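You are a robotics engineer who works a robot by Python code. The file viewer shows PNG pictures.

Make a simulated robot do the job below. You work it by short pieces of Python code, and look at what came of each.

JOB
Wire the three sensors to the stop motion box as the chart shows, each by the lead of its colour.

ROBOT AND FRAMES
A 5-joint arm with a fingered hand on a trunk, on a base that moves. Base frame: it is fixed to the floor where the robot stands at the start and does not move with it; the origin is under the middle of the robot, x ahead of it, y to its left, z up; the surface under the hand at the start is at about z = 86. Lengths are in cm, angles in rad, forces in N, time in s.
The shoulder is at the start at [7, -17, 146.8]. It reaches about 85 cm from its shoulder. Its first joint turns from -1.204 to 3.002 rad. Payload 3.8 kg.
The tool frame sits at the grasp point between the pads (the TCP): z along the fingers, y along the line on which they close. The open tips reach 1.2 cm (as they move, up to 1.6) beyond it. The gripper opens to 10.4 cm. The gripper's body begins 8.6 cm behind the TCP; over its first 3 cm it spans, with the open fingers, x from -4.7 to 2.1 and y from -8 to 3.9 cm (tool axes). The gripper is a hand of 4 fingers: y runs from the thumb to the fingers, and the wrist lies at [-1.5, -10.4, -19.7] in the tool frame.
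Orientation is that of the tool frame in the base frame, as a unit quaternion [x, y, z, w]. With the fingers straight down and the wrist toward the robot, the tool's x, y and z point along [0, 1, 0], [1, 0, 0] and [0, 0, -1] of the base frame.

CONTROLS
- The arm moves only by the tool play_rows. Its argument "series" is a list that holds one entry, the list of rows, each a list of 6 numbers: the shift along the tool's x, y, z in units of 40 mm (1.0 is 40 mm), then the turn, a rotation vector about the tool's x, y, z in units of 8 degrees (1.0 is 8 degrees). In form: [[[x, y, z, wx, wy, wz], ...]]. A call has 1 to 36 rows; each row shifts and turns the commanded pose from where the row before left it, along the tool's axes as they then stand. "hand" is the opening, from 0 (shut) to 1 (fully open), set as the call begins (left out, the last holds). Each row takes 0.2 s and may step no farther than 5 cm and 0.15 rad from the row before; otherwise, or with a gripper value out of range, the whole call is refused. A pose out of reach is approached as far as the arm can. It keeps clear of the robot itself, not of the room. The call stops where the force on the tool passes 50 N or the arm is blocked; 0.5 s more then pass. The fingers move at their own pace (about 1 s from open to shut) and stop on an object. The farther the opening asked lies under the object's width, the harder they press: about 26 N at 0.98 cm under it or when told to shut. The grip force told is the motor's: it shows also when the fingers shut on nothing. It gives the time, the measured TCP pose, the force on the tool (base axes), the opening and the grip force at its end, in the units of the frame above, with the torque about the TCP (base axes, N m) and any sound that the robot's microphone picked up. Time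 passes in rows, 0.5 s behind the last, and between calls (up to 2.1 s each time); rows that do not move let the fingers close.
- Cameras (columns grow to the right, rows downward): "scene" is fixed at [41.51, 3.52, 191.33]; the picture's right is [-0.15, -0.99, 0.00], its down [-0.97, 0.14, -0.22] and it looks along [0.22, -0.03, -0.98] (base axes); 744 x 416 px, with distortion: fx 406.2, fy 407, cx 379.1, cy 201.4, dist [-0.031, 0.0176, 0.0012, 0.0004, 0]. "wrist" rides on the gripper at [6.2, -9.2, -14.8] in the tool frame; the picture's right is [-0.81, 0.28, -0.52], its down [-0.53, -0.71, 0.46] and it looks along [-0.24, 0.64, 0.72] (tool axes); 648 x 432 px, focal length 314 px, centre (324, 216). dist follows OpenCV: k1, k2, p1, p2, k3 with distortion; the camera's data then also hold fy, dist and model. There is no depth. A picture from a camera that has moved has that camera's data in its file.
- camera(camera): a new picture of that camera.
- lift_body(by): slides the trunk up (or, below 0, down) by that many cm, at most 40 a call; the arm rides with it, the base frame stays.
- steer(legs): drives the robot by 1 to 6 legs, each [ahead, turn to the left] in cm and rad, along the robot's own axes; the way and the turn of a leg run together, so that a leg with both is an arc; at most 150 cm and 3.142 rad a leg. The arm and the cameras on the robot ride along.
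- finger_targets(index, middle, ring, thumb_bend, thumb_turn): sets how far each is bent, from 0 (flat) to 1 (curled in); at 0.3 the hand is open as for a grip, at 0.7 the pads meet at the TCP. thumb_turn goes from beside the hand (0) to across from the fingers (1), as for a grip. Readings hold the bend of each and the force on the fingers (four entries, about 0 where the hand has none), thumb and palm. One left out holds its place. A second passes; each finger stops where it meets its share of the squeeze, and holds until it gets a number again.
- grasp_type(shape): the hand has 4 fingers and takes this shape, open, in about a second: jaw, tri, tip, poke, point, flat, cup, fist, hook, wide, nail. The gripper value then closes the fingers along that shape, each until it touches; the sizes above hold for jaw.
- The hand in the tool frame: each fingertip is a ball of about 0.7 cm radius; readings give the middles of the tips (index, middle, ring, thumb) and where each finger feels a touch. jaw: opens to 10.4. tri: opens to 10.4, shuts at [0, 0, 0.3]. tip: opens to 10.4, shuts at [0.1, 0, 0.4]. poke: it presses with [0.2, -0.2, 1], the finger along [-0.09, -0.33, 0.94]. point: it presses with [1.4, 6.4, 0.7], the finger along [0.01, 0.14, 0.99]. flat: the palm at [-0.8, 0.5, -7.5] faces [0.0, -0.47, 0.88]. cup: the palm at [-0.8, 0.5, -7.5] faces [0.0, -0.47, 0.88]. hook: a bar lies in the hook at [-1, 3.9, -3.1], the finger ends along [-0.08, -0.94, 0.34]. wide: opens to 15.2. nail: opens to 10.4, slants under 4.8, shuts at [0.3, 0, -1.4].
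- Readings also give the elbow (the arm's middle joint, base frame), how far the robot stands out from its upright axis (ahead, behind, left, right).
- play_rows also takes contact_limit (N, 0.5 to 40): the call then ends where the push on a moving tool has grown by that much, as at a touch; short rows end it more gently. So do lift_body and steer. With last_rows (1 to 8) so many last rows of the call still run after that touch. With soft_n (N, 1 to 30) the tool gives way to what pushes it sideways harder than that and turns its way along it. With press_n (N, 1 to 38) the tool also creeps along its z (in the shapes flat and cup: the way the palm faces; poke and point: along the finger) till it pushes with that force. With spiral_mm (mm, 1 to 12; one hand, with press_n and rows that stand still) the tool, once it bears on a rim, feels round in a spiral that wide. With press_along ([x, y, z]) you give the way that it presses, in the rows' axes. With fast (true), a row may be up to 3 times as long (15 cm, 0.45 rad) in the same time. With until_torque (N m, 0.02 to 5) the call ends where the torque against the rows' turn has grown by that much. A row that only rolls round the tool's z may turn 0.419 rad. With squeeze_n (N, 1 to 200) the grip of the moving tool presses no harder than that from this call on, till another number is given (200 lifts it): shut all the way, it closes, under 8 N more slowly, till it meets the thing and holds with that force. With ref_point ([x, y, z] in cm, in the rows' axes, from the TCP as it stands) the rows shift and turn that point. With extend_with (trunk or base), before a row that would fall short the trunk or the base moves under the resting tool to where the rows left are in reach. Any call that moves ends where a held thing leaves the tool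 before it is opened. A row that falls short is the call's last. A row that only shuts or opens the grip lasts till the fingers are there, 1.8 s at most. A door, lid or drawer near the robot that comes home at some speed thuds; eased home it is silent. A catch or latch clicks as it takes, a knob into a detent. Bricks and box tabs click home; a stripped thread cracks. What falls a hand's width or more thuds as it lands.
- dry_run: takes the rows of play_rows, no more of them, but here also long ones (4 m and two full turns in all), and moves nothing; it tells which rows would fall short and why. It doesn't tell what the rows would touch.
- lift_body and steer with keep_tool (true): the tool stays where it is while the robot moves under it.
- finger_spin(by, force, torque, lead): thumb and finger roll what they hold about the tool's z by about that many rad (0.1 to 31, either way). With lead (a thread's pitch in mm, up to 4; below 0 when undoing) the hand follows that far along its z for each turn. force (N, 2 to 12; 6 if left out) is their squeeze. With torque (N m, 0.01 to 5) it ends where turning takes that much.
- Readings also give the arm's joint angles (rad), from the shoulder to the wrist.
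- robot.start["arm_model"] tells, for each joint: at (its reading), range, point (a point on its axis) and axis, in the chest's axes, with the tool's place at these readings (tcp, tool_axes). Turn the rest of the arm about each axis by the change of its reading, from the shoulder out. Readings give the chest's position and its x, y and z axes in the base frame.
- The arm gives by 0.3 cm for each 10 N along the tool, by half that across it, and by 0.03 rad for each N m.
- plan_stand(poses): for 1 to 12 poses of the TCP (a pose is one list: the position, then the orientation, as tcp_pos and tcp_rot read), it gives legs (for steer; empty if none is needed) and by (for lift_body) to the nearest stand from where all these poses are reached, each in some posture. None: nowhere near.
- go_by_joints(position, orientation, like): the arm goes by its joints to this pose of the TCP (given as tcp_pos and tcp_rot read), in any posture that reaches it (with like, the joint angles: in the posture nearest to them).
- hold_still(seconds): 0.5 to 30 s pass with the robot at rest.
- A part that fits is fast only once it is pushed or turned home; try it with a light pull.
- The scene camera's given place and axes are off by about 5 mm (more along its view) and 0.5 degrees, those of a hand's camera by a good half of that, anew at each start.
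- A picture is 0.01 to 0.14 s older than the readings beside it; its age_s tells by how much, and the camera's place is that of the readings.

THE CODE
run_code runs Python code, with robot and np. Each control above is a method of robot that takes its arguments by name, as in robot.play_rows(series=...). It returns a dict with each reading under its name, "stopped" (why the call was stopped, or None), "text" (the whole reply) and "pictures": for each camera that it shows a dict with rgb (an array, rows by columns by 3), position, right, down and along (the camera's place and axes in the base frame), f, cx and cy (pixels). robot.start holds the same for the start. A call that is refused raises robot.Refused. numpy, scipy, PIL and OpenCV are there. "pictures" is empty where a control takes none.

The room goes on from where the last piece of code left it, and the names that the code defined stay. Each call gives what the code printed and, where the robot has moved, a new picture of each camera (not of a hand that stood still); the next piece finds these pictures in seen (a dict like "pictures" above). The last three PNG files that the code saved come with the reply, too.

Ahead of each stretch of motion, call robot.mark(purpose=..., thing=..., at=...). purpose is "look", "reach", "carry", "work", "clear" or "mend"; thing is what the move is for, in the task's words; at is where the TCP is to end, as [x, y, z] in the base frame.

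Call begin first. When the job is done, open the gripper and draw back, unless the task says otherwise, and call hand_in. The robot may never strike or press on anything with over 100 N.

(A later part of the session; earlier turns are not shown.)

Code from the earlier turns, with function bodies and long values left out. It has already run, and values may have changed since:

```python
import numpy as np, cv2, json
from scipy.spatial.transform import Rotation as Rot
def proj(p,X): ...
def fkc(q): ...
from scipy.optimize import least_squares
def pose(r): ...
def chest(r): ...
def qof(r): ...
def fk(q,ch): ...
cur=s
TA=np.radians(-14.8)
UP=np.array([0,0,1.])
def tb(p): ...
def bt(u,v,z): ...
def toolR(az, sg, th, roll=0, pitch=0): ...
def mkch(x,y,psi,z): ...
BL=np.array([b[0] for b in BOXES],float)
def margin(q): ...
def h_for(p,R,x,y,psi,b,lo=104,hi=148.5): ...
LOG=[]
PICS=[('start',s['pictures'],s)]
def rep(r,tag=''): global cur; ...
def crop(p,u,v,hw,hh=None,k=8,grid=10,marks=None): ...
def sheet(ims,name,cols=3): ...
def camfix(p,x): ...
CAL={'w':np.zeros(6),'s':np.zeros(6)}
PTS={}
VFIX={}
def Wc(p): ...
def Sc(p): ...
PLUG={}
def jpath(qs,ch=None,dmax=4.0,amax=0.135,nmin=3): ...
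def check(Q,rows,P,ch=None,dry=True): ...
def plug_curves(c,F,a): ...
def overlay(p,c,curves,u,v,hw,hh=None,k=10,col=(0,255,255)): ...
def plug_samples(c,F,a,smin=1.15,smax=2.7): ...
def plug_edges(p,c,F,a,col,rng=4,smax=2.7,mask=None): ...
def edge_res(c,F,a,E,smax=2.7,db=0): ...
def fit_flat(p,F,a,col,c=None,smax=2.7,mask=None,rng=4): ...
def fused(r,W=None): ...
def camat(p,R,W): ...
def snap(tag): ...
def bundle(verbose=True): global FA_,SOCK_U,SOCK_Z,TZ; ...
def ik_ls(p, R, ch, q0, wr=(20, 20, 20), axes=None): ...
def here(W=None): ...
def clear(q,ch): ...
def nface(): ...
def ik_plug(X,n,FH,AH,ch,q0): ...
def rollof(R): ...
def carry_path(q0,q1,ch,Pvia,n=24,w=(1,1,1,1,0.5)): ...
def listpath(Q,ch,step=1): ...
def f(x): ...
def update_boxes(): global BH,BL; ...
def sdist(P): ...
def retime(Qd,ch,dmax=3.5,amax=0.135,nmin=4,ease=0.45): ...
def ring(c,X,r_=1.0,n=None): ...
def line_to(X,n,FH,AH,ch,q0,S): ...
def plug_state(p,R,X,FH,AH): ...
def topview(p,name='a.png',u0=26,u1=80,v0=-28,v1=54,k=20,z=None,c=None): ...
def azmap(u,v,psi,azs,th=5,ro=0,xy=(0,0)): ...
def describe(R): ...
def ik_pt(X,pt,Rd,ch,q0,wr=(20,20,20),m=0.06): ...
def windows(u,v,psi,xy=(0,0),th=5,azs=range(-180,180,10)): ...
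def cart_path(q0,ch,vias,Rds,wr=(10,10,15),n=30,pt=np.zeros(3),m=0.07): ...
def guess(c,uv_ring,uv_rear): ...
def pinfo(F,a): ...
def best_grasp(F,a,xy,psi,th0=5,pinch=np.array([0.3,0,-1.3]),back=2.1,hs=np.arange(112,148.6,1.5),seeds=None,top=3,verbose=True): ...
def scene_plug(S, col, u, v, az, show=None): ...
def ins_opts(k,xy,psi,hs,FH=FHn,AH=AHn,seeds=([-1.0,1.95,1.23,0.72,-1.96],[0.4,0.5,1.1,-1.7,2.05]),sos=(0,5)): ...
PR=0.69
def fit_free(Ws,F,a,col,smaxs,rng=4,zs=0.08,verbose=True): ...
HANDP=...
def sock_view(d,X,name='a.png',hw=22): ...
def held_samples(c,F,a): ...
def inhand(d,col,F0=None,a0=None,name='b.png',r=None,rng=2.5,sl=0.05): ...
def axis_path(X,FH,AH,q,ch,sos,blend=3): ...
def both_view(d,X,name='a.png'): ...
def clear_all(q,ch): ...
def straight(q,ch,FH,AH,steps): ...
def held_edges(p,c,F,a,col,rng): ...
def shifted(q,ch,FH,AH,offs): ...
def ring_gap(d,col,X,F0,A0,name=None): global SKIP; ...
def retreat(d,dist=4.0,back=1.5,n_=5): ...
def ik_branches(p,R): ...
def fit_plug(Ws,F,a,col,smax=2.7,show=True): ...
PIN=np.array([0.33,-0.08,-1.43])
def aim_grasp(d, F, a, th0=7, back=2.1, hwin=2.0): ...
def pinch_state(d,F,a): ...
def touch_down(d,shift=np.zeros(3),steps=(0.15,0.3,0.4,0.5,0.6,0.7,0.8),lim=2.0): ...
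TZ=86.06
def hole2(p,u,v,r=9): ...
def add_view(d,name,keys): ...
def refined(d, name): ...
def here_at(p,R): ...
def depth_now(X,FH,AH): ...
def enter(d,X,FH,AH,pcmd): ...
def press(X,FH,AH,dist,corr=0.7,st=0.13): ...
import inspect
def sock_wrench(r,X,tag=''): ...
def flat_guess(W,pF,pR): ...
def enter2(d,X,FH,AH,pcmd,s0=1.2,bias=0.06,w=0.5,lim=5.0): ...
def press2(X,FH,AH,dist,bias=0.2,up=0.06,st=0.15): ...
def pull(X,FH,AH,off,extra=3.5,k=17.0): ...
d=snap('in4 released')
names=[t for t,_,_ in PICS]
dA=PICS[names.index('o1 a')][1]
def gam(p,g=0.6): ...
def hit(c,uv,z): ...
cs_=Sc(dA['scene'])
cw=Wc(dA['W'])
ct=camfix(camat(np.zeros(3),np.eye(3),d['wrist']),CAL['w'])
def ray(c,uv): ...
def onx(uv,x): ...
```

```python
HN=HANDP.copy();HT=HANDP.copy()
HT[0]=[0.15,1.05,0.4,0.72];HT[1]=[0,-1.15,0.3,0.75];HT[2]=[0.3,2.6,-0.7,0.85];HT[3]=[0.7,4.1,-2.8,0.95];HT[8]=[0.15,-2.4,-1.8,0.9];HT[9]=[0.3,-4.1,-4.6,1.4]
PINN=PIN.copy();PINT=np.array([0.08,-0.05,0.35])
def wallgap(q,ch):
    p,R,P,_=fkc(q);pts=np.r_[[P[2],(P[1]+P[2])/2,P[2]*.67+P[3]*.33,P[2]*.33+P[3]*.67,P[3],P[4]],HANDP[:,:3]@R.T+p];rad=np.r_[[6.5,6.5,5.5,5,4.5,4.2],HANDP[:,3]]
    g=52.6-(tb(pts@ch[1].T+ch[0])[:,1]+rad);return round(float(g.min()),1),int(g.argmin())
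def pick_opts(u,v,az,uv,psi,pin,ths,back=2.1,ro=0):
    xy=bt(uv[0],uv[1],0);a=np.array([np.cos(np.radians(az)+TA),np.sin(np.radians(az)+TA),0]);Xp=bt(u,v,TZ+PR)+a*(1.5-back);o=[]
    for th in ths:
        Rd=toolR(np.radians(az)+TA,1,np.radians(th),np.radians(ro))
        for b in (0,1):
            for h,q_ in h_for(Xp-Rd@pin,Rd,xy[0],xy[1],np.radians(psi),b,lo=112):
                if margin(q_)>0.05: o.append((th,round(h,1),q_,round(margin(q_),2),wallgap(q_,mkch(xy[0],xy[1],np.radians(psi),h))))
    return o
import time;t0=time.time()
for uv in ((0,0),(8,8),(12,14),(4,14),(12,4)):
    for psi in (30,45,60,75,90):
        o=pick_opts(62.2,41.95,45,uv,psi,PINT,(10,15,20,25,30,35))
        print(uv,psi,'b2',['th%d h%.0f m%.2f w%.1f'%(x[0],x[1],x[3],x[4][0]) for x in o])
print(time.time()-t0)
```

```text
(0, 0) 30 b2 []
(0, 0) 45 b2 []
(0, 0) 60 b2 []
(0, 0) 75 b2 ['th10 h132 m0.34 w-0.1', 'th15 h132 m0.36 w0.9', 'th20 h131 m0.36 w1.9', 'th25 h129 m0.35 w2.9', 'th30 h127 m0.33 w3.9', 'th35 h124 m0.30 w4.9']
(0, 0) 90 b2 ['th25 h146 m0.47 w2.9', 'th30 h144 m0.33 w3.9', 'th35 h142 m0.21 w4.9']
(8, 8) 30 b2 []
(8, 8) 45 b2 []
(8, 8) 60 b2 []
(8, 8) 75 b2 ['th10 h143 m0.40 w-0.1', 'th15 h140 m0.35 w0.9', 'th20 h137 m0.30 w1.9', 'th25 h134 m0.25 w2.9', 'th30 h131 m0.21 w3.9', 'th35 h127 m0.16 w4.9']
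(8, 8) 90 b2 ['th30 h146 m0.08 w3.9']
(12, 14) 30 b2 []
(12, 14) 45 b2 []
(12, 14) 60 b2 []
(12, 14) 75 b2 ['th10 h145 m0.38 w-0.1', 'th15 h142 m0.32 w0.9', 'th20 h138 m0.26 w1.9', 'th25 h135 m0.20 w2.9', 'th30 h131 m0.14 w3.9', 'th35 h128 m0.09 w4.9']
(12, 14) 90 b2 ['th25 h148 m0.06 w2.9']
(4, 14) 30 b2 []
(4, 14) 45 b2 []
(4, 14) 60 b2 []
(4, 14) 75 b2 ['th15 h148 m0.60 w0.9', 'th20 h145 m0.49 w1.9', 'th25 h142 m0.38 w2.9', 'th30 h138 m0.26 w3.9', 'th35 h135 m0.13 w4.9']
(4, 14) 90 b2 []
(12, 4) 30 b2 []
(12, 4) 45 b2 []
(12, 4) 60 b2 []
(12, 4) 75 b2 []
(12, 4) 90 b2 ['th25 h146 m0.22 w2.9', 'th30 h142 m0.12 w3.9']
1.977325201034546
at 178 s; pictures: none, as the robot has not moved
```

```python
def held(pin,th,back=2.15):
    A=np.array([np.cos(np.radians(th)),0,np.sin(np.radians(th))]);return pin+A*back,A
def ins_h(k,uv,psi,FH,AH,hs=np.arange(118,149,3.),seed=(0.5,0.2,1.1,-1.6,2.05),mm=0.08):
    xy=bt(uv[0],uv[1],0);o=[];n=nface();q0=np.array(seed)
    for h in hs:
        ch_=mkch(xy[0],xy[1],np.radians(psi),h);qq=q0;ok=True;ms=[]
        for so_ in (5,-1):
            qq,e=ik_plug(PTS[k]-n*so_,n,FH,AH,ch_,qq);ms.append(margin(qq))
            if e>0.02 or margin(qq)<mm or qq[2]<0.3: ok=False;break
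        if ok: o.append((h,round(rollof(fk(qq,ch_)[1])),round(min(ms),2),wallgap(qq,ch_)[0],qq))
    return o
def fmt(o): return '-' if not o else 'h%.0f-%.0f r%d..%d w%.0f'%(o[0][0],o[-1][0],o[0][1],o[-1][1],min(x[3] for x in o))
def fp(o): return '-' if not o else ','.join('%d:%.0f'%(x[0],x[1]) for x in o)
t0=time.time()
for uv in ((6,6),(10,12),(4,16),(12,17)):
    for psi in (48,54,60,66,72,78):
        HANDP=HT
        s='%s psi %d | b2 %s | b1 %s'%(uv,psi,fp(pick_opts(62.2,41.95,45,uv,psi,PINT,(18,26))),fp(pick_opts(59.5,44.65,45,uv,psi,PINT,(32,))))
        s+=' | in1 %s | red %s'%(fmt(ins_h('in1',uv,psi,*held(PINT,22))),fmt(ins_h('red',uv,psi,*held(PINT,22))))
        HANDP=HN
        s+=' | y1 %s | black %s'%(fp(pick_opts(56.2,21.9,84,uv,psi,PINN,(8,))),fmt(ins_h('black',uv,psi,*held(PINN,8))))
        print(s)
print(time.time()-t0)
```

```text
(6, 6) psi 48 | b2 - | b1 - | in1 h142-148 r9..13 w23 | red h136-148 r25..30 w14 | y1 8:128 | black h130-139 r27..30 w3
(6, 6) psi 54 | b2 - | b1 - | in1 h145-148 r3..5 w21 | red h139-148 r18..23 w11 | y1 8:132 | black h133-139 r22..25 w1
(6, 6) psi 60 | b2 - | b1 - | in1 h148-148 r-3..-3 w19 | red h142-148 r11..15 w9 | y1 8:135 | black h136-136 r17..17 w-0
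(6, 6) psi 66 | b2 - | b1 - | in1 h148-148 r-11..-11 w17 | red h145-148 r5..7 w7 | y1 8:137 | black h136-136 r12..12 w-2
(6, 6) psi 72 | b2 18:133,26:128 | b1 - | in1 h148-148 r-18..-18 w15 | red h145-148 r-3..1 w4 | y1 8:138 | black -
(6, 6) psi 78 | b2 18:142,26:137 | b1 32:128 | in1 - | red h145-148 r-9..-4 w2 | y1 8:138 | black -
(10, 12) psi 48 | b2 - | b1 - | in1 h145-148 r5..8 w22 | red h139-148 r20..25 w12 | y1 8:128 | black h139-148 r22..26 w2
(10, 12) psi 54 | b2 - | b1 - | in1 h145-148 r-4..-1 w19 | red h142-145 r13..15 w9 | y1 8:129 | black h142-148 r16..20 w-1
(10, 12) psi 60 | b2 - | b1 - | in1 - | red - | y1 8:130 | black h142-145 r9..11 w-3
(10, 12) psi 66 | b2 - | b1 - | in1 - | red - | y1 - | black h145-145 r5..5 w-4
(10, 12) psi 72 | b2 18:136,26:131 | b1 - | in1 - | red - | y1 - | black -
(10, 12) psi 78 | b2 18:144,26:138 | b1 32:129 | in1 - | red - | y1 - | black -
(4, 16) psi 48 | b2 - | b1 - | in1 h142-148 r-3..2 w19 | red h139-148 r13..19 w10 | y1 8:135 | black h136-142 r18..20 w0
(4, 16) psi 54 | b2 - | b1 - | in1 h145-148 r-9..-5 w18 | red h142-148 r7..11 w7 | y1 8:134 | black h139-142 r12..14 w-2
(4, 16) psi 60 | b2 18:128,26:124 | b1 - | in1 - | red h145-148 r1..3 w5 | y1 - | black h142-142 r9..9 w-3
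(4, 16) psi 66 | b2 18:138,26:133 | b1 32:124 | in1 - | red h145-148 r-7..-4 w3 | y1 - | black -
(4, 16) psi 72 | b2 18:144,26:139 | b1 32:131 | in1 - | red h148-148 r-11..-11 w2 | y1 - | black -
(4, 16) psi 78 | b2 26:144 | b1 32:137 | in1 h148-148 r-31..-31 w12 | red h148-148 r-16..-16 w1 | y1 - | black -
(12, 17) psi 48 | b2 - | b1 - | in1 h145-148 r0..3 w20 | red h142-148 r17..21 w11 | y1 - | black h142-148 r18..21 w0
(12, 17) psi 54 | b2 - | b1 - | in1 - | red - | y1 - | black h145-148 r12..13 w-2
(12, 17) psi 60 | b2 - | b1 - | in1 - | red - | y1 - | black h145-148 r4..6 w-5
(12, 17) psi 66 | b2 - | b1 - | in1 - | red - | y1 - | black h148-148 r-1..-1 w-6
(12, 17) psi 72 | b2 18:138,26:133 | b1 - | in1 - | red - | y1 - | black -
(12, 17) psi 78 | b2 18:145,26:138 | b1 32:130 | in1 - | red - | y1 - | black -
14.006940364837646
at 178 s; pictures: none, as the robot has not moved
```

```python
t0=time.time()
for uv in ((0,0),(2,3),(0,6),(3,7),(0,11),(3,11)):
    for psi in (42,50,58,63,68,73):
        HANDP=HT
        s='%s psi %d | b2 %s | b1 %s'%(uv,psi,fp(pick_opts(62.2,41.95,45,uv,psi,PINT,(17,24))),fp(pick_opts(59.5,44.65,45,uv,psi,PINT,(30,))))
        s+=' | in1 %s | red %s'%(fmt(ins_h('in1',uv,psi,*held(PINT,18))),fmt(ins_h('red',uv,psi,*held(PINT,30))))
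        HANDP=HN
        s+=' | y1 %s | black %s'%(fp(pick_opts(56.2,21.9,84,uv,psi,PINN,(8,))),fmt(ins_h('black',uv,psi,*held(PINN,8))))
        print(s)
print(time.time()-t0)
```

```text
(0, 0) psi 42 | b2 - | b1 - | in1 h136-148 r18..24 w26 | red h121-145 r42..49 w18 | y1 8:117 | black -
(0, 0) psi 50 | b2 - | b1 - | in1 h139-148 r10..15 w23 | red h127-136 r33..36 w16 | y1 8:131 | black -
(0, 0) psi 58 | b2 - | b1 - | in1 h142-148 r2..7 w21 | red h130-136 r23..25 w12 | y1 8:138 | black -
(0, 0) psi 63 | b2 - | b1 - | in1 h142-148 r-4..3 w19 | red h133-136 r17..19 w10 | y1 8:141 | black -
(0, 0) psi 68 | b2 - | b1 - | in1 h142-145 r-9..-6 w17 | red h136-136 r12..12 w9 | y1 8:144 | black -
(0, 0) psi 73 | b2 17:127,24:125 | b1 - | in1 h142-142 r-14..-14 w16 | red h136-139 r6..8 w7 | y1 8:146 | black -
(2, 3) psi 42 | b2 - | b1 - | in1 h139-148 r16..20 w26 | red h124-148 r40..48 w18 | y1 8:122 | black h121-124 r36..36 w5
(2, 3) psi 50 | b2 - | b1 - | in1 h142-148 r7..11 w22 | red h130-133 r30..31 w15 | y1 8:132 | black h124-127 r30..31 w4
(2, 3) psi 58 | b2 - | b1 - | in1 h145-148 r-1..2 w20 | red - | y1 8:138 | black h127-127 r24..24 w2
(2, 3) psi 63 | b2 - | b1 - | in1 h145-148 r-7..-3 w18 | red - | y1 8:140 | black -
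(2, 3) psi 68 | b2 - | b1 - | in1 h145-148 r-12..-8 w16 | red - | y1 8:142 | black -
(2, 3) psi 73 | b2 17:133,24:130 | b1 - | in1 h145-145 r-17..-17 w15 | red h139-139 r2..2 w6 | y1 8:143 | black -
(0, 6) psi 42 | b2 - | b1 - | in1 h139-148 r13..18 w24 | red h127-148 r35..43 w17 | y1 8:130 | black h121-124 r34..34 w5
(0, 6) psi 50 | b2 - | b1 - | in1 h142-148 r5..9 w22 | red h130-142 r26..31 w13 | y1 8:136 | black h127-127 r29..29 w4
(0, 6) psi 58 | b2 - | b1 - | in1 h142-148 r-5..0 w18 | red h136-139 r17..19 w10 | y1 8:141 | black -
(0, 6) psi 63 | b2 - | b1 - | in1 h145-148 r-8..-5 w17 | red h136-139 r10..12 w8 | y1 8:142 | black -
(0, 6) psi 68 | b2 17:129,24:127 | b1 - | in1 h145-148 r-13..-9 w16 | red h139-139 r5..5 w6 | y1 8:143 | black -
(0, 6) psi 73 | b2 17:138,24:136 | b1 30:127 | in1 - | red h139-142 r-2..1 w5 | y1 8:144 | black -
(3, 7) psi 42 | b2 - | b1 - | in1 h139-148 r11..16 w24 | red h127-148 r35..44 w16 | y1 8:128 | black h127-133 r32..33 w5
(3, 7) psi 50 | b2 - | b1 - | in1 h142-148 r3..7 w21 | red h133-136 r26..27 w13 | y1 8:134 | black h130-133 r25..26 w3
(3, 7) psi 58 | b2 - | b1 - | in1 h145-148 r-6..-3 w18 | red - | y1 8:138 | black h133-133 r19..19 w0
(3, 7) psi 63 | b2 - | b1 - | in1 h148-148 r-9..-9 w17 | red - | y1 8:139 | black h133-133 r15..15 w-1
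(3, 7) psi 68 | b2 17:129,24:126 | b1 - | in1 h148-148 r-14..-14 w16 | red - | y1 8:140 | black -
(3, 7) psi 73 | b2 17:138,24:135 | b1 30:125 | in1 h148-148 r-18..-18 w15 | red - | y1 8:140 | black -
(0, 11) psi 42 | b2 - | b1 - | in1 h139-148 r7..13 w22 | red h130-148 r30..38 w15 | y1 8:136 | black h127-133 r29..31 w4
(0, 11) psi 50 | b2 - | b1 - | in1 h142-148 r-1..4 w20 | red h133-145 r20..27 w11 | y1 8:139 | black h130-133 r23..24 w2
(0, 11) psi 58 | b2 - | b1 - | in1 h145-148 r-8..-5 w17 | red h139-142 r12..14 w9 | y1 8:141 | black h133-133 r17..17 w-0
(0, 11) psi 63 | b2 17:128,24:126 | b1 - | in1 h145-148 r-14..-10 w16 | red h139-142 r5..7 w6 | y1 8:141 | black h133-133 r13..13 w-2
(0, 11) psi 68 | b2 17:138,24:134 | b1 30:126 | in1 h148-148 r-14..-14 w16 | red h142-142 r0..0 w5 | y1 8:141 | black -
(0, 11) psi 73 | b2 17:144,24:140 | b1 30:133 | in1 - | red h142-142 r-6..-6 w3 | y1 - | black -
(3, 11) psi 42 | b2 - | b1 - | in1 h142-148 r8..12 w23 | red h130-148 r30..39 w15 | y1 8:132 | black h130-136 r28..30 w4
(3, 11) psi 50 | b2 - | b1 - | in1 h145-148 r0..3 w20 | red h136-136 r22..22 w12 | y1 8:136 | black h133-139 r21..24 w1
(3, 11) psi 58 | b2 - | b1 - | in1 h145-148 r-10..-7 w17 | red - | y1 8:138 | black h136-136 r15..15 w-1
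(3, 11) psi 63 | b2 24:123 | b1 - | in1 h148-148 r-13..-13 w16 | red - | y1 8:138 | black h136-136 r10..10 w-3
(3, 11) psi 68 | b2 17:136,24:132 | b1 - | in1 h148-148 r-18..-18 w15 | red - | y1 8:137 | black -
(3, 11) psi 73 | b2 17:143,24:139 | b1 30:130 | in1 - | red - | y1 - | black -
26.516416788101196
at 178 s; pictures: none, as the robot has not moved
```

```python
HANDP=HN
ims=[]
for nm in ('o1 a','y2 shut','in4 released','green pull','nail high','pre in2'):
    i=names.index(nm) if nm in names else len(PICS)-1;dd,cc=PICS[i][1],PICS[i][2];c=Sc(dd['scene']);q_=qof(cc);ch_=chest(cc);p_,R_,P_,_=fkc(q_)
    pts=np.r_[[P_[3],P_[4]],HANDP[[14,15,16],:3]@R_.T+p_]@ch_[1].T+ch_[0];rad=np.r_[[4.5,4.2],HANDP[[14,15,16],3]];cv=[]
    for x,r_ in zip(pts,rad):
        t=np.linspace(0,2*np.pi,40)[:,None];cv.append(proj(c,x+r_*(np.cos(t)*c['right']+np.sin(t)*c['down'])))
    uv=proj(c,pts[3])[0]*0.6+proj(c,pts[0])[0]*0.4;ims.append(overlay(gam(dd['scene'],0.7),c,cv,*uv,45,45,6))
sheet(ims,'a.png')
```

```text
at 178 s; pictures: a.png
```

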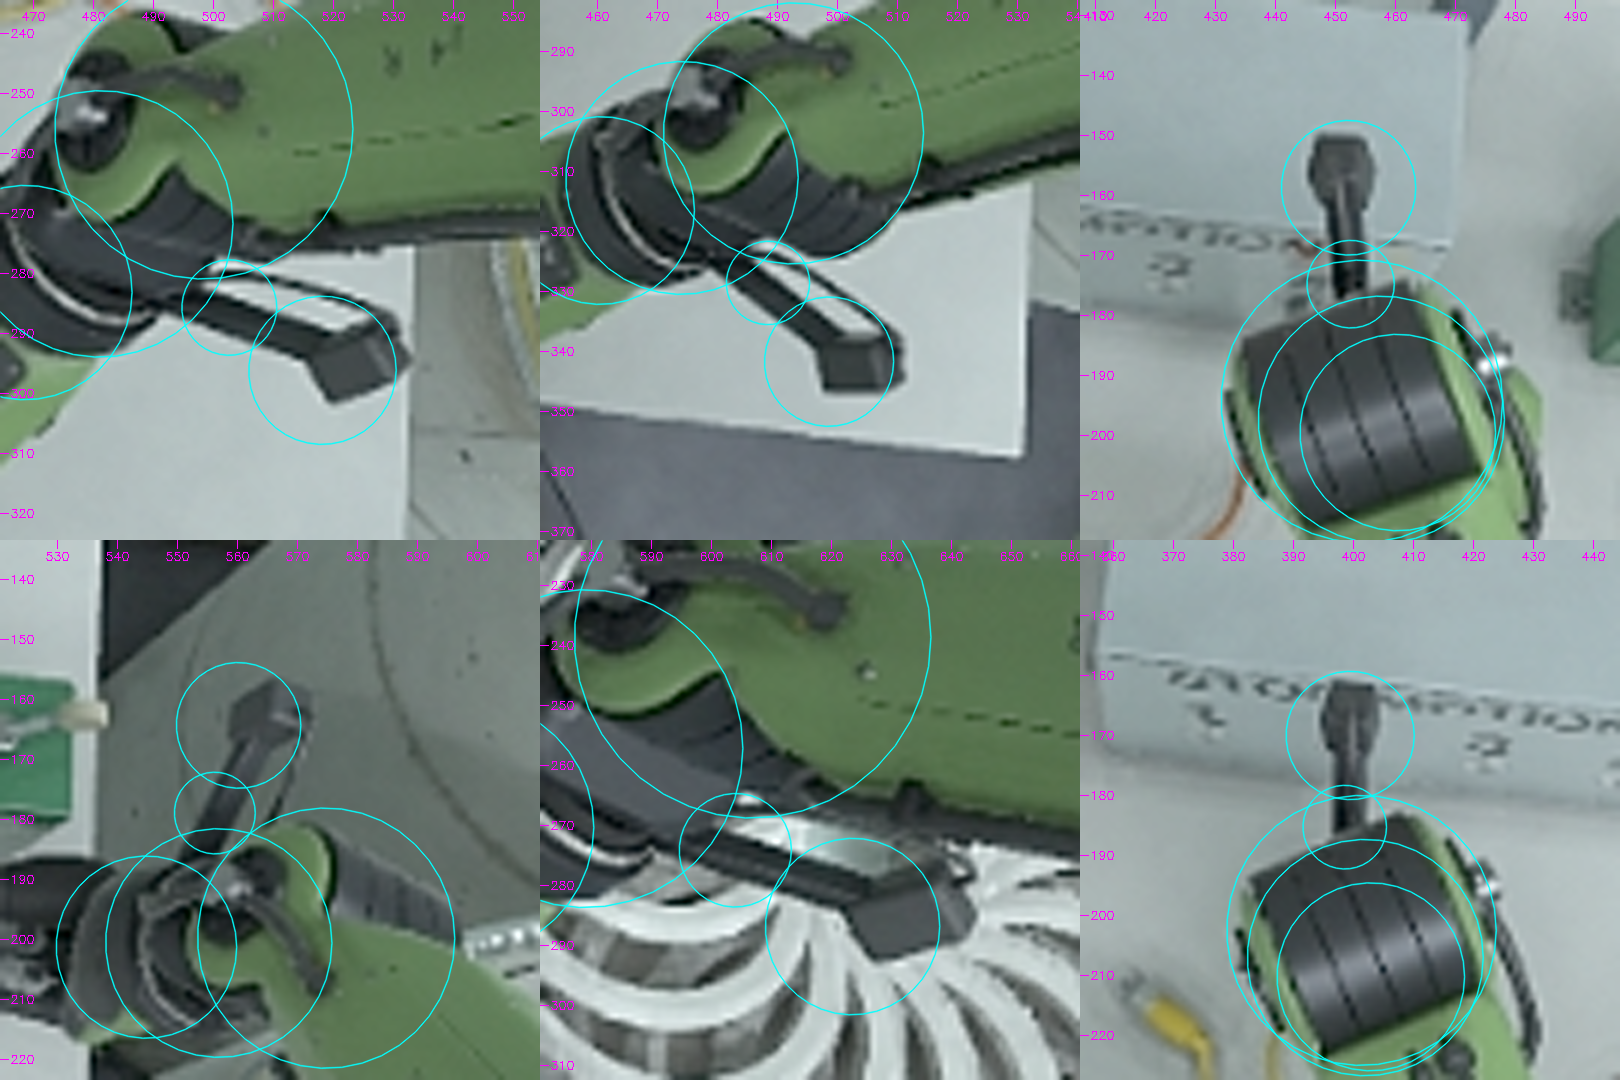

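```python
for H_ in (HN,HT): H_[15]=[6.5,-10.0,-15.8,1.9]
HANDP=HT
def pose_ch(r=None):
    r=r or cur;x,y,psi=r['robot x, y, heading'];return x,y,psi
def drive(x,y,psi,legs,n=12):
    o=[(x,y,psi)]
    for s_,t_ in legs:
        for i in range(n):
            ds,dt=s_/n,t_/n;x+=ds*np.cos(psi+dt/2);y+=ds*np.sin(psi+dt/2);psi+=dt;o.append((x,y,psi))
    return o
def sweep(q,h,legs,start=None):
    o=drive(*(start or pose_ch()),legs);C=[mkch(x,y,ps,h) for x,y,ps in o]
    print('  sweep clear',min(clear(q,c) for c in C),'wall',min(wallgap(q,c) for c in C),'end base',np.round(tb(np.array([o[-1][0],o[-1][1],0]))[:2],1),'psi %.1f'%np.degrees(o[-1][2]),'tcp',np.round(tb(fk(q,C[-1])[0]),1));return C[-1],o[-1]
p,R,q,ch=here(d['wrist']);h=ch[0][2]
for psi in (67,68.5,70):
    e_=drive(*pose_ch(),[[0,np.radians(psi)-pose_ch()[2]],[9,0]])[-1];uv=tb(np.array([e_[0],e_[1],0]))[:2]
    print(psi,np.round(uv,1),pick_opts(62.2,41.95,45,uv,psi,PINT,(18,21,24)))
    for ps2 in (40,46,52): print('    in1',ps2,fmt(ins_h('in1',uv,ps2,*held(PINT,21))),'| black',fmt(ins_h('black',uv,ps2,*held(PINN,8))),'| y1',fp(pick_opts(56.2,21.9,84,uv,ps2,PINN,(8,))))
```

```text
67 [1.  8.7] [(18, 131.5, array([ 0.12,  0.71,  1.48, -1.74,  2.18]), 0.27, (1.4, 21)), (21, 130.3, array([ 0.08,  0.73,  1.55, -1.74,  2.23]), 0.27, (2.0, 21)), (24, 129.0, array([ 0.05,  0.75,  1.61, -1.75,  2.28]), 0.26, (2.6, 21))]
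    in1 40 h139-148 r14..19 w25 | black h127-130 r33..33 w5 | y1 8:130
    in1 46 h139-148 r6..12 w22 | black h130-133 r28..29 w4 | y1 8:135
    in1 52 h142-148 r0..5 w20 | black h130-133 r23..24 w2 | y1 8:138
68.5 [0.8 8.8] [(18, 134.5, array([ 0.09,  0.7 ,  1.4 , -1.65,  2.22]), 0.36, (1.4, 21)), (21, 133.2, array([ 0.05,  0.72,  1.47, -1.66,  2.27]), 0.35, (2.0, 21)), (24, 131.8, array([ 0.01,  0.75,  1.54, -1.67,  2.33]), 0.34, (2.6, 21))]
    in1 40 h139-148 r14..19 w25 | black h124-130 r33..33 w5 | y1 8:131
    in1 46 h139-148 r6..12 w22 | black h127-133 r28..30 w4 | y1 8:135
    in1 52 h142-148 r0..5 w20 | black h130-133 r23..24 w2 | y1 8:138
70 [0.5 8.8] [(18, 137.0, array([ 0.07,  0.69,  1.32, -1.57,  2.26]), 0.44, (1.4, 21)), (21, 135.7, array([ 0.03,  0.72,  1.39, -1.58,  2.31]), 0.43, (2.0, 21)), (24, 134.3, array([-0.01,  0.74,  1.47, -1.59,  2.36]), 0.42, (2.6, 21))]
    in1 40 h139-148 r14..19 w25 | black h124-130 r33..33 w5 | y1 8:131
    in1 46 h139-148 r6..12 w22 | black h127-130 r28..28 w4 | y1 8:136
    in1 52 h142-148 r0..5 w20 | black h130-133 r23..25 w2 | y1 8:138
at 178 s; pictures: none, as the robot has not moved
```

```python
legs=[[0,float(np.radians(70)-pose_ch()[2])],[9.0,0]]
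e_=drive(*pose_ch(),legs)[-1];cE=mkch(*e_,h)
Rd=toolR(np.radians(45)+TA,1,np.radians(22))
qh=ik_pt(bt(60,37.5,95.5),PINT,Rd,cE,np.array([0.03,0.72,1.39,-1.58,2.31]),(10,10,10),m=0.08);print(qh,describe(fk(qh,cE)[1]),tb(fk(qh,cE)[0]))
HANDP=HN
Q,rows,P=jpath([q,qh],ch,dmax=3.5);check(Q,rows,P,ch);listpath(Q,ch)
HANDP=HT;sweep(qh,h,legs)
```

```text
[-0.14  0.86  1.79 -1.92  2.42] [47.3 24.9 -9.9] [59.84 37.35 95.79]
rows 11 max [3.43 0.07] min clear (3.05, 11) min margin 0.06 tcp z min 92.3
every row is in reach
[ 0.44  0.37  1.5  -1.95  2.02] tb [64.27 -1.9  94.06] az -0 el -0 clear (4.5, 8)
[ 0.41  0.4   1.52 -1.95  2.05] tb [64.02 -3.89 93.57] az -2 el 1 clear (5.18, 6)
[ 0.36  0.43  1.54 -1.94  2.08] tb [63.66 -6.54 93.03] az -3 el 1 clear (5.52, 15)
[ 0.31  0.48  1.57 -1.94  2.12] tb [63.16 -9.64 92.59] az -5 el 3 clear (6.05, 8)
[ 0.25  0.53  1.6  -1.94  2.16] tb [ 62.57 -12.98  92.35] az -7 el 4 clear (6.48, 8)
[ 0.18  0.59  1.63 -1.93  2.2 ] tb [ 61.91 -16.35  92.37] az -9 el 6 clear (6.6, 11)
[ 0.12  0.64  1.66 -1.93  2.25] tb [ 61.23 -19.55  92.65] az -10 el 8 clear (6.82, 11)
[ 0.05  0.7   1.69 -1.93  2.29] tb [ 60.58 -22.45  93.17] az -10 el 10 clear (4.4, 11)
[-0.01  0.75  1.72 -1.93  2.33] tb [ 60.01 -24.93  93.83] az -10 el 12 clear (3.05, 11)
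[-0.06  0.8   1.75 -1.92  2.37] tb [ 59.53 -26.92  94.55] az -10 el 14 clear (3.1, 11)
[-0.11  0.84  1.77 -1.92  2.4 ] tb [ 59.17 -28.42  95.21] az -9 el 15 clear (3.76, 11)
[-0.14  0.86  1.79 -1.92  2.42] tb [ 58.92 -29.44  95.74] az -9 el 16 clear (4.29, 11)
  sweep clear (2.94, 6) wall (4.8, 21) end base [0.5 8.8] psi 70.0 tcp [59.8 37.3 95.8]
at 178 s; pictures: scene, wrist
```

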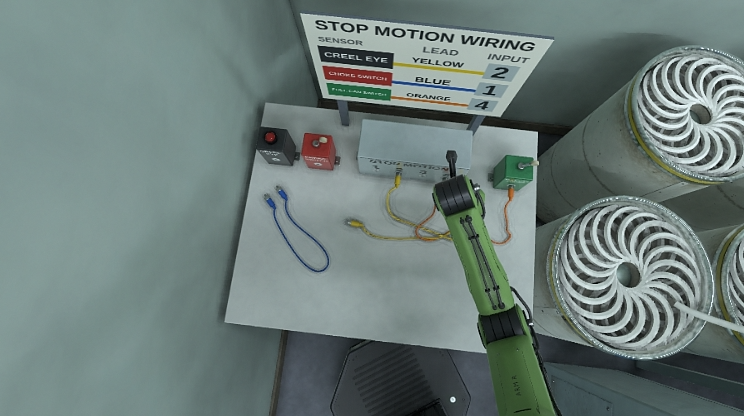

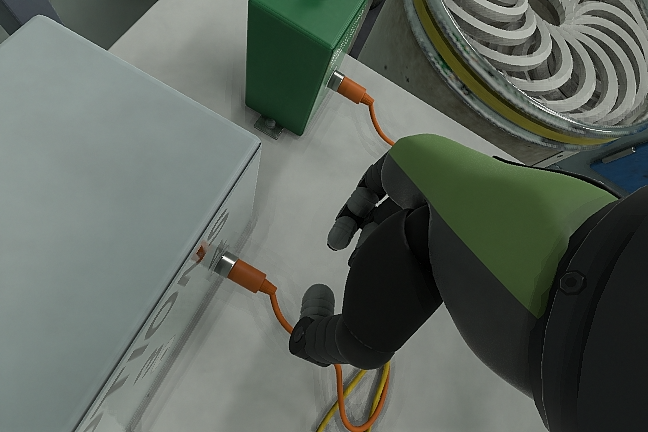

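```python
HANDP=HN
qm=(q+qh)/2;pm,Rm=fk(qm,ch);qm=ik_pt(pm+[0,0,3.0],np.zeros(3),Rm,ch,qm,(10,10,10),m=0.06)
Q,rows,P=jpath([q,qm,qh],ch,dmax=4.2);check(Q,rows,P,ch)
robot.mark(purpose='reach',thing='nearer plug of the blue lead',at=list(np.round(bt(61.8,41.5,87.1),2)))
r=rep(robot.play_rows(series=[rows]),'swing')
assert r['stopped'] is None
r=rep(robot.steer(legs=legs),'drive')
d=snap('b2 hover');topview(d['scene'])
```

```text
rows 9 max [3.87 0.09] min clear (4.03, 11) min margin 0.05 tcp z min 94.1
every row is in reach
swing | stop: None | t 180.2 | tcp [49.59, -43.63, 95.67] tb [ 59.09 -29.51  95.67] | F [-0.5, 0.3, 0.1] M [-0.06, -0.02, 0.03] | gap 2.64 grip 0.1
   q [-0.13  0.86  1.78 -1.91  2.42] chest [-0.06, -0.06, 135.21] xyh [-0.31, -0.1, 0.307] out [43.7, 27.2, 30.9, 60.4] tips [[0.16, 2.02, -1.36], [-0.81, -0.34, -4.68], [-2.41, -0.72, -5.57], [0.43, -2.13, -1.49]] ff [0.0, 0.0, 0.1, 0.0, 0.0, 0.0]
   extra {"joints allow a turn about the tool's z of": [0.0, 0.0]}
drive | stop: None | t 184.3 | tcp [67.79, 21.83, 95.74] tb [59.96 38.42 95.74] | F [-0.9, 0.7, -0.5] M [0.04, 0.0, -0.01] | gap 2.64 grip 0.0
   q [-0.13  0.86  1.78 -1.91  2.42] chest [3.06, 8.53, 135.15] xyh [2.92, 8.23, 1.232] out [43.7, 27.2, 30.9, 60.4] tips [[0.16, 2.02, -1.36], [-0.81, -0.34, -4.68], [-2.41, -0.72, -5.57], [0.43, -2.13, -1.49]] ff [0.1, 0.0, 0.1, 0.0, 0.0, 0.0]
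at 184 s; pictures: scene, wrist, a.png
```

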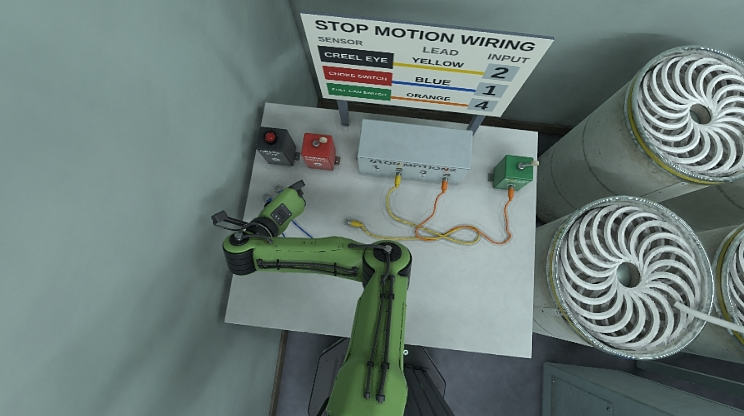

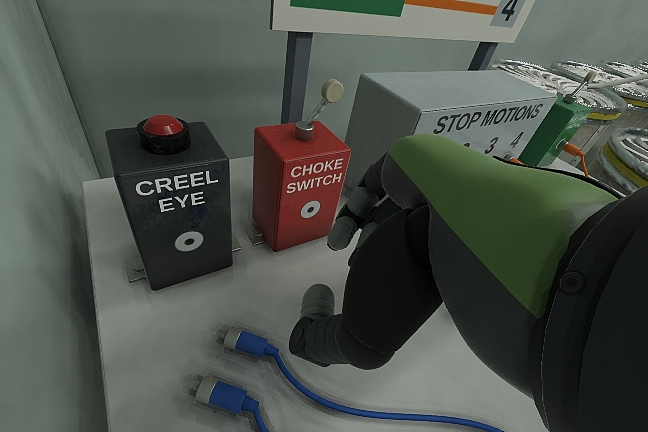

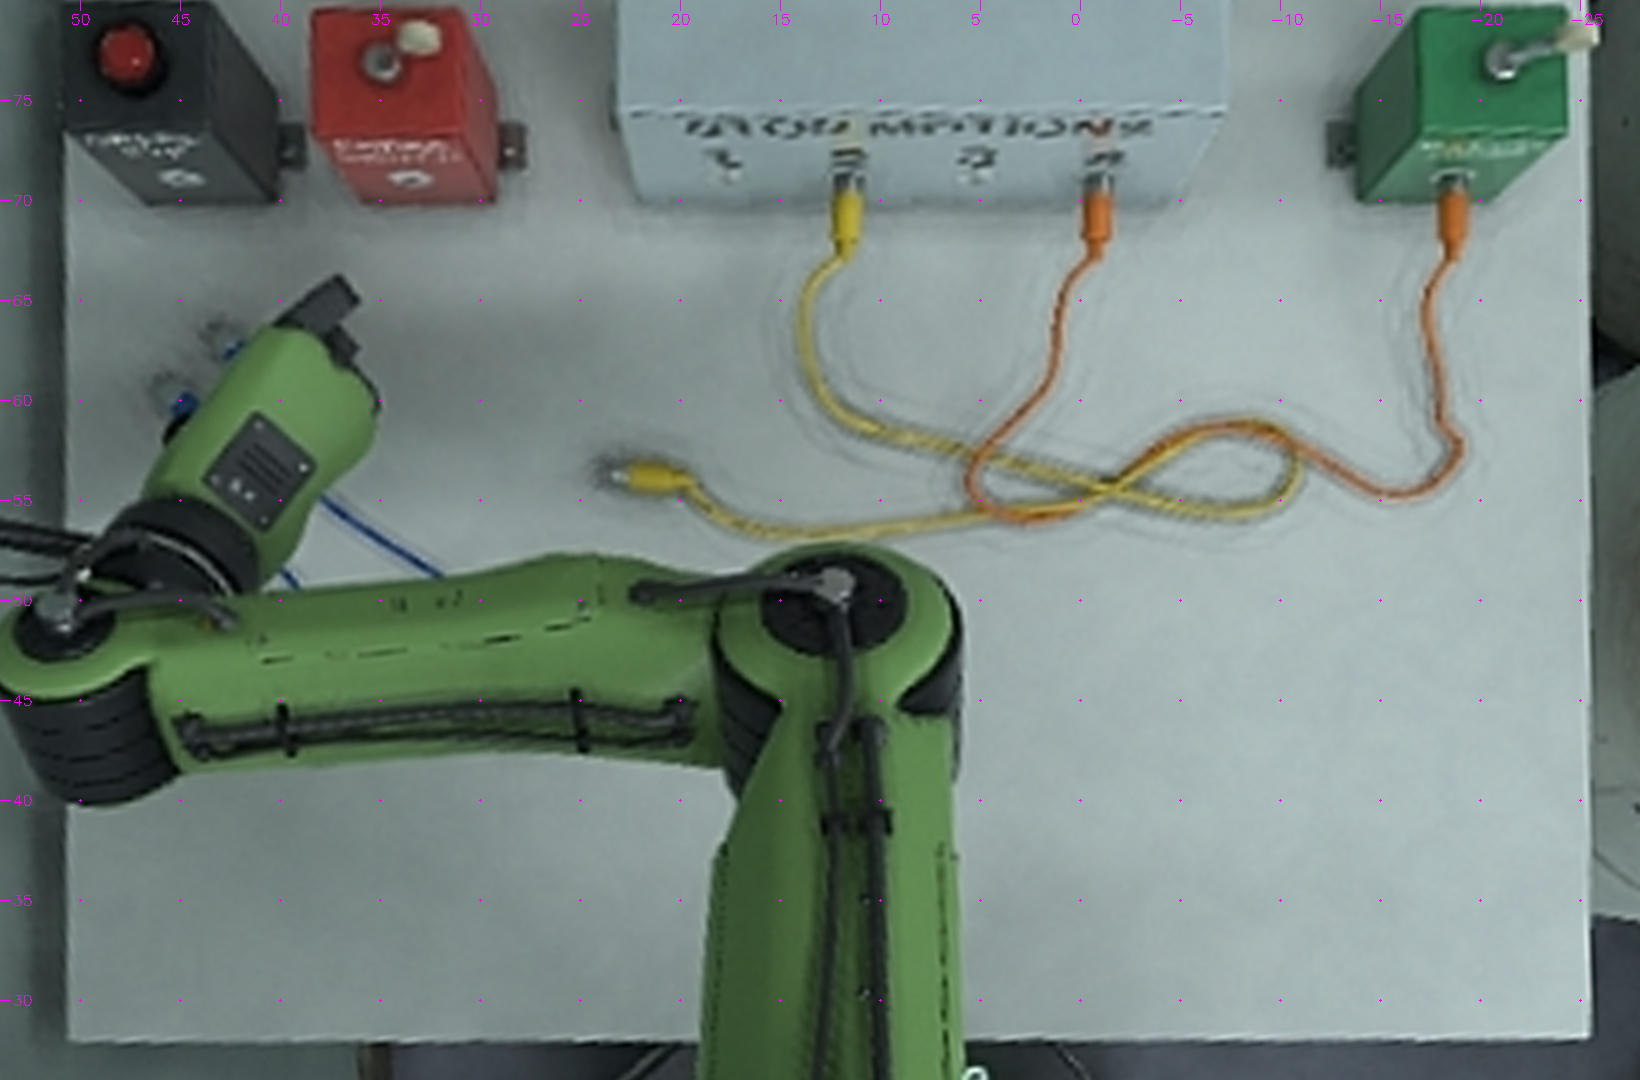

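```python
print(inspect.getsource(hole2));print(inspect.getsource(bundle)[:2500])
c=Wc(d['W'])
ims=[overlay(d['W'],c,[ring(c,PTS[k]),ring(c,PTS[k],0.33)],*proj(c,PTS[k])[0],20,20,14) for k in ('black','red')]
sheet(ims,'a.png')
for k in ('b1','b2'):
    F,a=fit_flat(d['W'],*PLUG[k],'b');print(k,pinfo(F,a));PLUG[k+'w']=(F,a)
sheet([overlay(gam(d['W']),c,plug_curves(c,*PLUG['b1w'])+plug_curves(c,*PLUG['b2w']),240,370,65,55,8)],'b.png')
```

```text
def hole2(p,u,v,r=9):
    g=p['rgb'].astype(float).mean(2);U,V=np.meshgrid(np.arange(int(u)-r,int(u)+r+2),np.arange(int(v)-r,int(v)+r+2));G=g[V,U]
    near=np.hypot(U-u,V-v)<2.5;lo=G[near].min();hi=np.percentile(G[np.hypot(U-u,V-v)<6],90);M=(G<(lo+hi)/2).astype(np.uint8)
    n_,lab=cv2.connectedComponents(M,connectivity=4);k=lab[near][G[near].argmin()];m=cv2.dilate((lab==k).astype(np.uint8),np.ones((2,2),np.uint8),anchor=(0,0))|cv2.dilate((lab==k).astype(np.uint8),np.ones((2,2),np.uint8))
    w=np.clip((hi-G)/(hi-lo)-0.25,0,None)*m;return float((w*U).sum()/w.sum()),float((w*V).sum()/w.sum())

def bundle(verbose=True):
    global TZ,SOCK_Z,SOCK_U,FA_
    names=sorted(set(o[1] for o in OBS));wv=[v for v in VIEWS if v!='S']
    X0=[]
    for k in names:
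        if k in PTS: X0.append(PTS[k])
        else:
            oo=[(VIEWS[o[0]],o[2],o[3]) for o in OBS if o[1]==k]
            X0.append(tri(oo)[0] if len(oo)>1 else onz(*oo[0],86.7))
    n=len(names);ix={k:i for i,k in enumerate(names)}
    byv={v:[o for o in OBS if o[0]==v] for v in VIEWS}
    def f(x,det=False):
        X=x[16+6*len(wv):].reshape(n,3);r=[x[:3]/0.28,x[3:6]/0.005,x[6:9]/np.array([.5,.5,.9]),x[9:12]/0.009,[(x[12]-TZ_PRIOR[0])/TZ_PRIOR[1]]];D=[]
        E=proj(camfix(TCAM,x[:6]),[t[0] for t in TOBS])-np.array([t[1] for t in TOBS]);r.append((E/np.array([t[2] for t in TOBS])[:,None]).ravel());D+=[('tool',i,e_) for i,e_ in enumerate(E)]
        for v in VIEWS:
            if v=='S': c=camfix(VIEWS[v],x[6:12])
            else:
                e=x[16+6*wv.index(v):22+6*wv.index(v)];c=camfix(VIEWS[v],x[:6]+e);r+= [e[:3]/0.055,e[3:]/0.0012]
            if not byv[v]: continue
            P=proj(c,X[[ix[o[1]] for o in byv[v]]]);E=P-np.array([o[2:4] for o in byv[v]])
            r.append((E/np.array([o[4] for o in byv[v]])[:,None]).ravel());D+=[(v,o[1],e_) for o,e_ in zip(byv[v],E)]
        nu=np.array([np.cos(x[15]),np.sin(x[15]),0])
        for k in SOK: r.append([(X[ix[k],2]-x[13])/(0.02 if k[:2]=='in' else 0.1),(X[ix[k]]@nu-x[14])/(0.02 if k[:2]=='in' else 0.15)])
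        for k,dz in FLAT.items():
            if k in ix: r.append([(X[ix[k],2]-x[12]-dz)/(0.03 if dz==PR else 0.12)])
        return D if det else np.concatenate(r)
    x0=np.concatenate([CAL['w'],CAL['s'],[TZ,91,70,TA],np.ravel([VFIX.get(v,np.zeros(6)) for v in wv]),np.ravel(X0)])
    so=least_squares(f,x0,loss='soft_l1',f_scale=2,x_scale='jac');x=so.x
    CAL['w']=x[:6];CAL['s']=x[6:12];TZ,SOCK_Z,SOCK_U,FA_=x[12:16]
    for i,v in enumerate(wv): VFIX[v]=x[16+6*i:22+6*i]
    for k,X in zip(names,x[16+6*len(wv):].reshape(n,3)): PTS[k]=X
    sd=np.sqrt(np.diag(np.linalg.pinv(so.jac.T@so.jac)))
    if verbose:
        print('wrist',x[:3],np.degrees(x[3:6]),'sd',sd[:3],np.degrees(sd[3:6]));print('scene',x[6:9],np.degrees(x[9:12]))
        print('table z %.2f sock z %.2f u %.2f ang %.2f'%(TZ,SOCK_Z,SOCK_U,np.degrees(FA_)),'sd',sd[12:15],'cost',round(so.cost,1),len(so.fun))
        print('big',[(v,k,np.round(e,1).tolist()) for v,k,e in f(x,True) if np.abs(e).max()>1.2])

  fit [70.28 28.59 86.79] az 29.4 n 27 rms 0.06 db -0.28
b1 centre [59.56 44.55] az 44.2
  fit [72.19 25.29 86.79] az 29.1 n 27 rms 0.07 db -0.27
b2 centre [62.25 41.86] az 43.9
at 184 s; pictures: a.png, b.png
```

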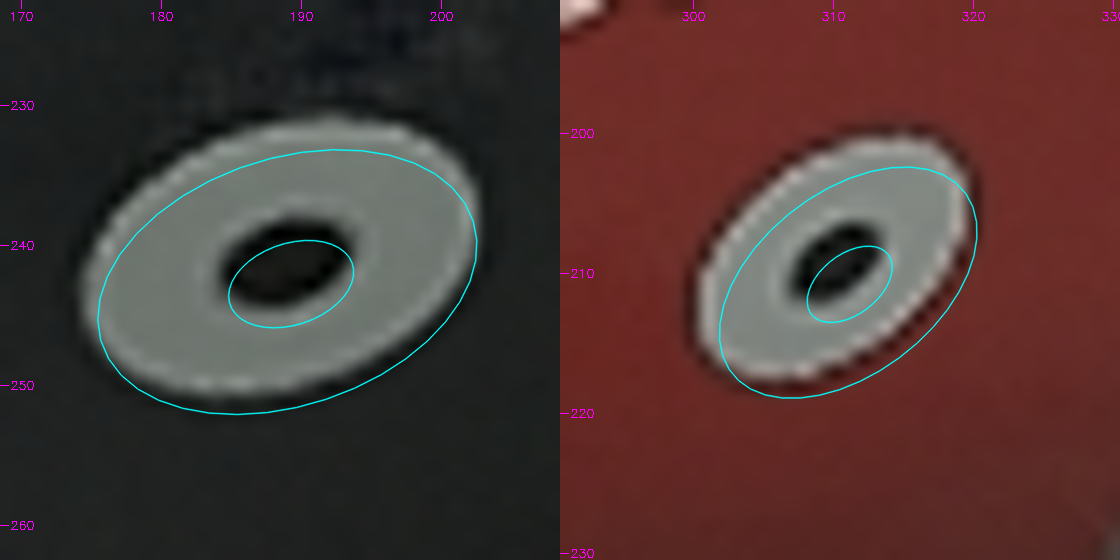

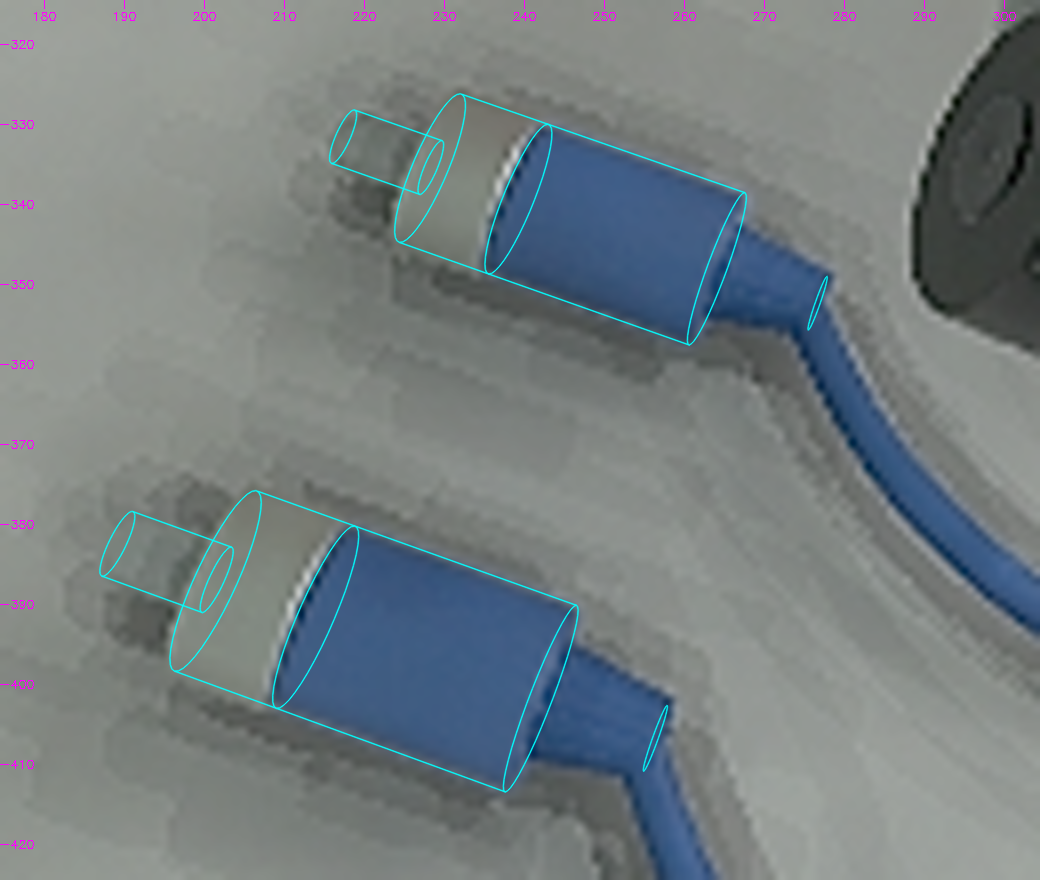

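```python
add_view(d,'hovb',['black','red']);print(tb(PTS['black']),tb(PTS['red']))
HANDP=HT;PIN=PINT
r=rep(robot.grasp_type(shape='tip'),'tip')
dw=dict(d);cfix=camfix(d['W'],CAL['w']+VFIX['hovb']);F,a=fit_flat(d['W'],*PLUG['b2w'],'b',c=cfix);PLUG['b2']=(F,a);PLUG['b1']=fit_flat(d['W'],*PLUG['b1w'],'b',c=cfix);print(pinfo(F,a))
p,R,q,ch=here_at(*refined(d,'hovb'));az=np.arctan2(a[1],a[0])
best=None
for th in np.arange(17,28,0.5):
    Rd=toolR(az,1,np.radians(th));qq=ik_pt(F-a*2.1,PIN,Rd,ch,q,(20,8,8));er=Rot.from_matrix(Rd.T@fk(qq,ch)[1]).as_rotvec(degrees=True)
    if best is None or np.linalg.norm(er)<best[0]: best=(np.linalg.norm(er),th,qq,Rd)
_,th,qg,Rd=best;print(best[:3],wallgap(qg,ch),describe(fk(qg,ch)[1]))
q1=ik_pt(F-a*2.1+UP*2.0,PIN,Rd,ch,qg,(10,8,10));print(q1,describe(fk(q1,ch)[1]),wallgap(q1,ch))
qm=ik_pt((F-a*2.1+UP*2.0)*0.7+(p+R@PIN)*0.3+UP*0.9,PIN,Rd,ch,q1,(10,8,10))
Q,rows,P=jpath([q,qm,q1],ch,dmax=2.2,nmin=5);check(Q,rows,P,ch);print(min(wallgap(x,ch) for x in Q))
```

```text
black [189.33 242.81] [189.  241.3]
   red [311.21 210.82] [310.2 209.3]
wrist [ 0.16 -0.03 -0.02] [-0.13 -0.06 -0.25] sd [0.04 0.05 0.06] [0.09 0.08 0.08]
scene [0.11 0.05 0.2 ] [ 0.05  0.38 -0.08]
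table z 86.11 sock z 90.95 u 69.93 ang -14.76 sd [0.05 0.06 0.04] cost 27.4 331
big [('tool', 2, [0.4, 1.4]), ('tool', 6, [-1.7, -1.3]), ('tool', 8, [1.3, 0.4]), ('W0', 'greenBL', [0.5, 1.7]), ('W1', 'greenBL', [-1.0, -1.3])]
[ 0.02  0.04 -0.   -0.    0.    0.  ]
[69.89 43.65 90.96] [69.88 32.67 90.95]
tip | stop: None | t 185.2 | tcp [67.78, 21.8, 95.78] tb [59.96 38.39 95.78] | F [-0.2, -0.9, 0.2] M [-0.01, -0.03, 0.0] | gap 9.64 grip 0.0
   q [-0.13  0.86  1.78 -1.91  2.42] chest [3.06, 8.58, 135.33] xyh [2.92, 8.23, 1.232] out [43.7, 27.2, 30.9, 62.1] tips [[-0.04, 5.5, 0.29], [-0.81, -0.34, -4.68], [-2.41, -0.72, -5.57], [0.1, -5.92, 0.19]] ff [0.0, 0.0, 0.0, 0.1, 0.0, 0.1]
  fit [72.13 25.31 86.8 ] az 28.9 n 27 rms 0.07 db -0.28
  fit [70.22 28.62 86.8 ] az 29.3 n 27 rms 0.06 db -0.28
centre [62.19 41.86] az 43.7
(np.float64(0.11291992708682505), np.float64(24.0), array([-0.03,  0.74,  1.45, -1.59,  2.39])) (2.5, 21) [43.7 23.9  0.1]
[-0.04  0.76  1.51 -1.65  2.4 ] [44.1 24.8 -1.3] (2.4, 21)
rows 5 max [1.83 0.04] min clear (1.89, 7) min margin 0.09 tcp z min 89.1
every row is in reach
(2.4, 21)
at 188 s; pictures: scene, wrist
```

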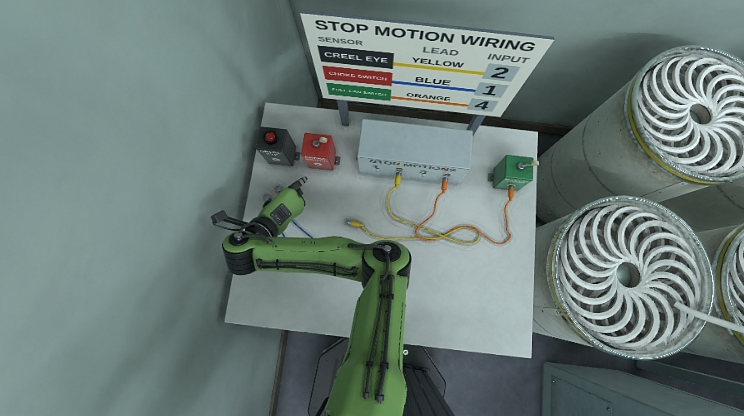

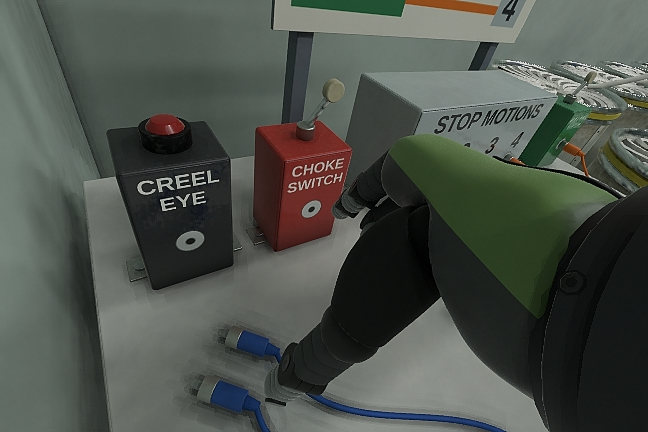

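```python
r=rep(robot.play_rows(series=[rows],hand=0.21),'approach');pcmd=P[-1][0]
d=snap('b2 above');F2,a2=fit_flat(d['W'],F,a,'b',smax=2.0);pinch_state(d,F2,a2);pinch_state(d,F,a);print(pcmd-d['pose'][0])
c=Wc(d['W']);sheet([overlay(gam(d['W']),c,plug_curves(c,F2,a2)+plug_curves(c,*PLUG['b1']),300,290,75,75,7)],'b.png')
```

```text
approach | stop: None | t 191.0 | tcp [70.34, 24.27, 88.94] tb [61.81 41.43 88.94] | F [0.1, 0.4, 0.6] M [0.01, -0.04, 0.01] | gap 2.69 grip 3.8
   q [-0.04  0.76  1.51 -1.64  2.4 ] chest [3.07, 8.6, 135.33] xyh [2.92, 8.23, 1.232] out [45.4, 27.2, 30.9, 61.3] tips [[0.01, 2.04, 0.37], [-0.85, -0.38, -4.83], [-2.41, -0.72, -5.57], [0.02, -2.07, 0.3]] ff [0.1, 0.0, 0.0, 0.0, 0.0, 0.0]
   extra {"joints allow a turn about the tool's z of": [0.0, 0.0]}
  fit [72.26 25.17 86.8 ] az 28.9 n 22 rms 0.75 db -2.16
  pinch behind front 2.06 side 0.23 z 88.78 [44.2 24.8 -1.2] centre [62.35 41.76] az 43.7
  pinch behind front 2.02 side 0.05 z 88.78 [44.2 24.8 -1.2] centre [62.19 41.86] az 43.7
[-0.09 -0.14  0.  ]
at 191 s; pictures: scene, wrist, b.png
```

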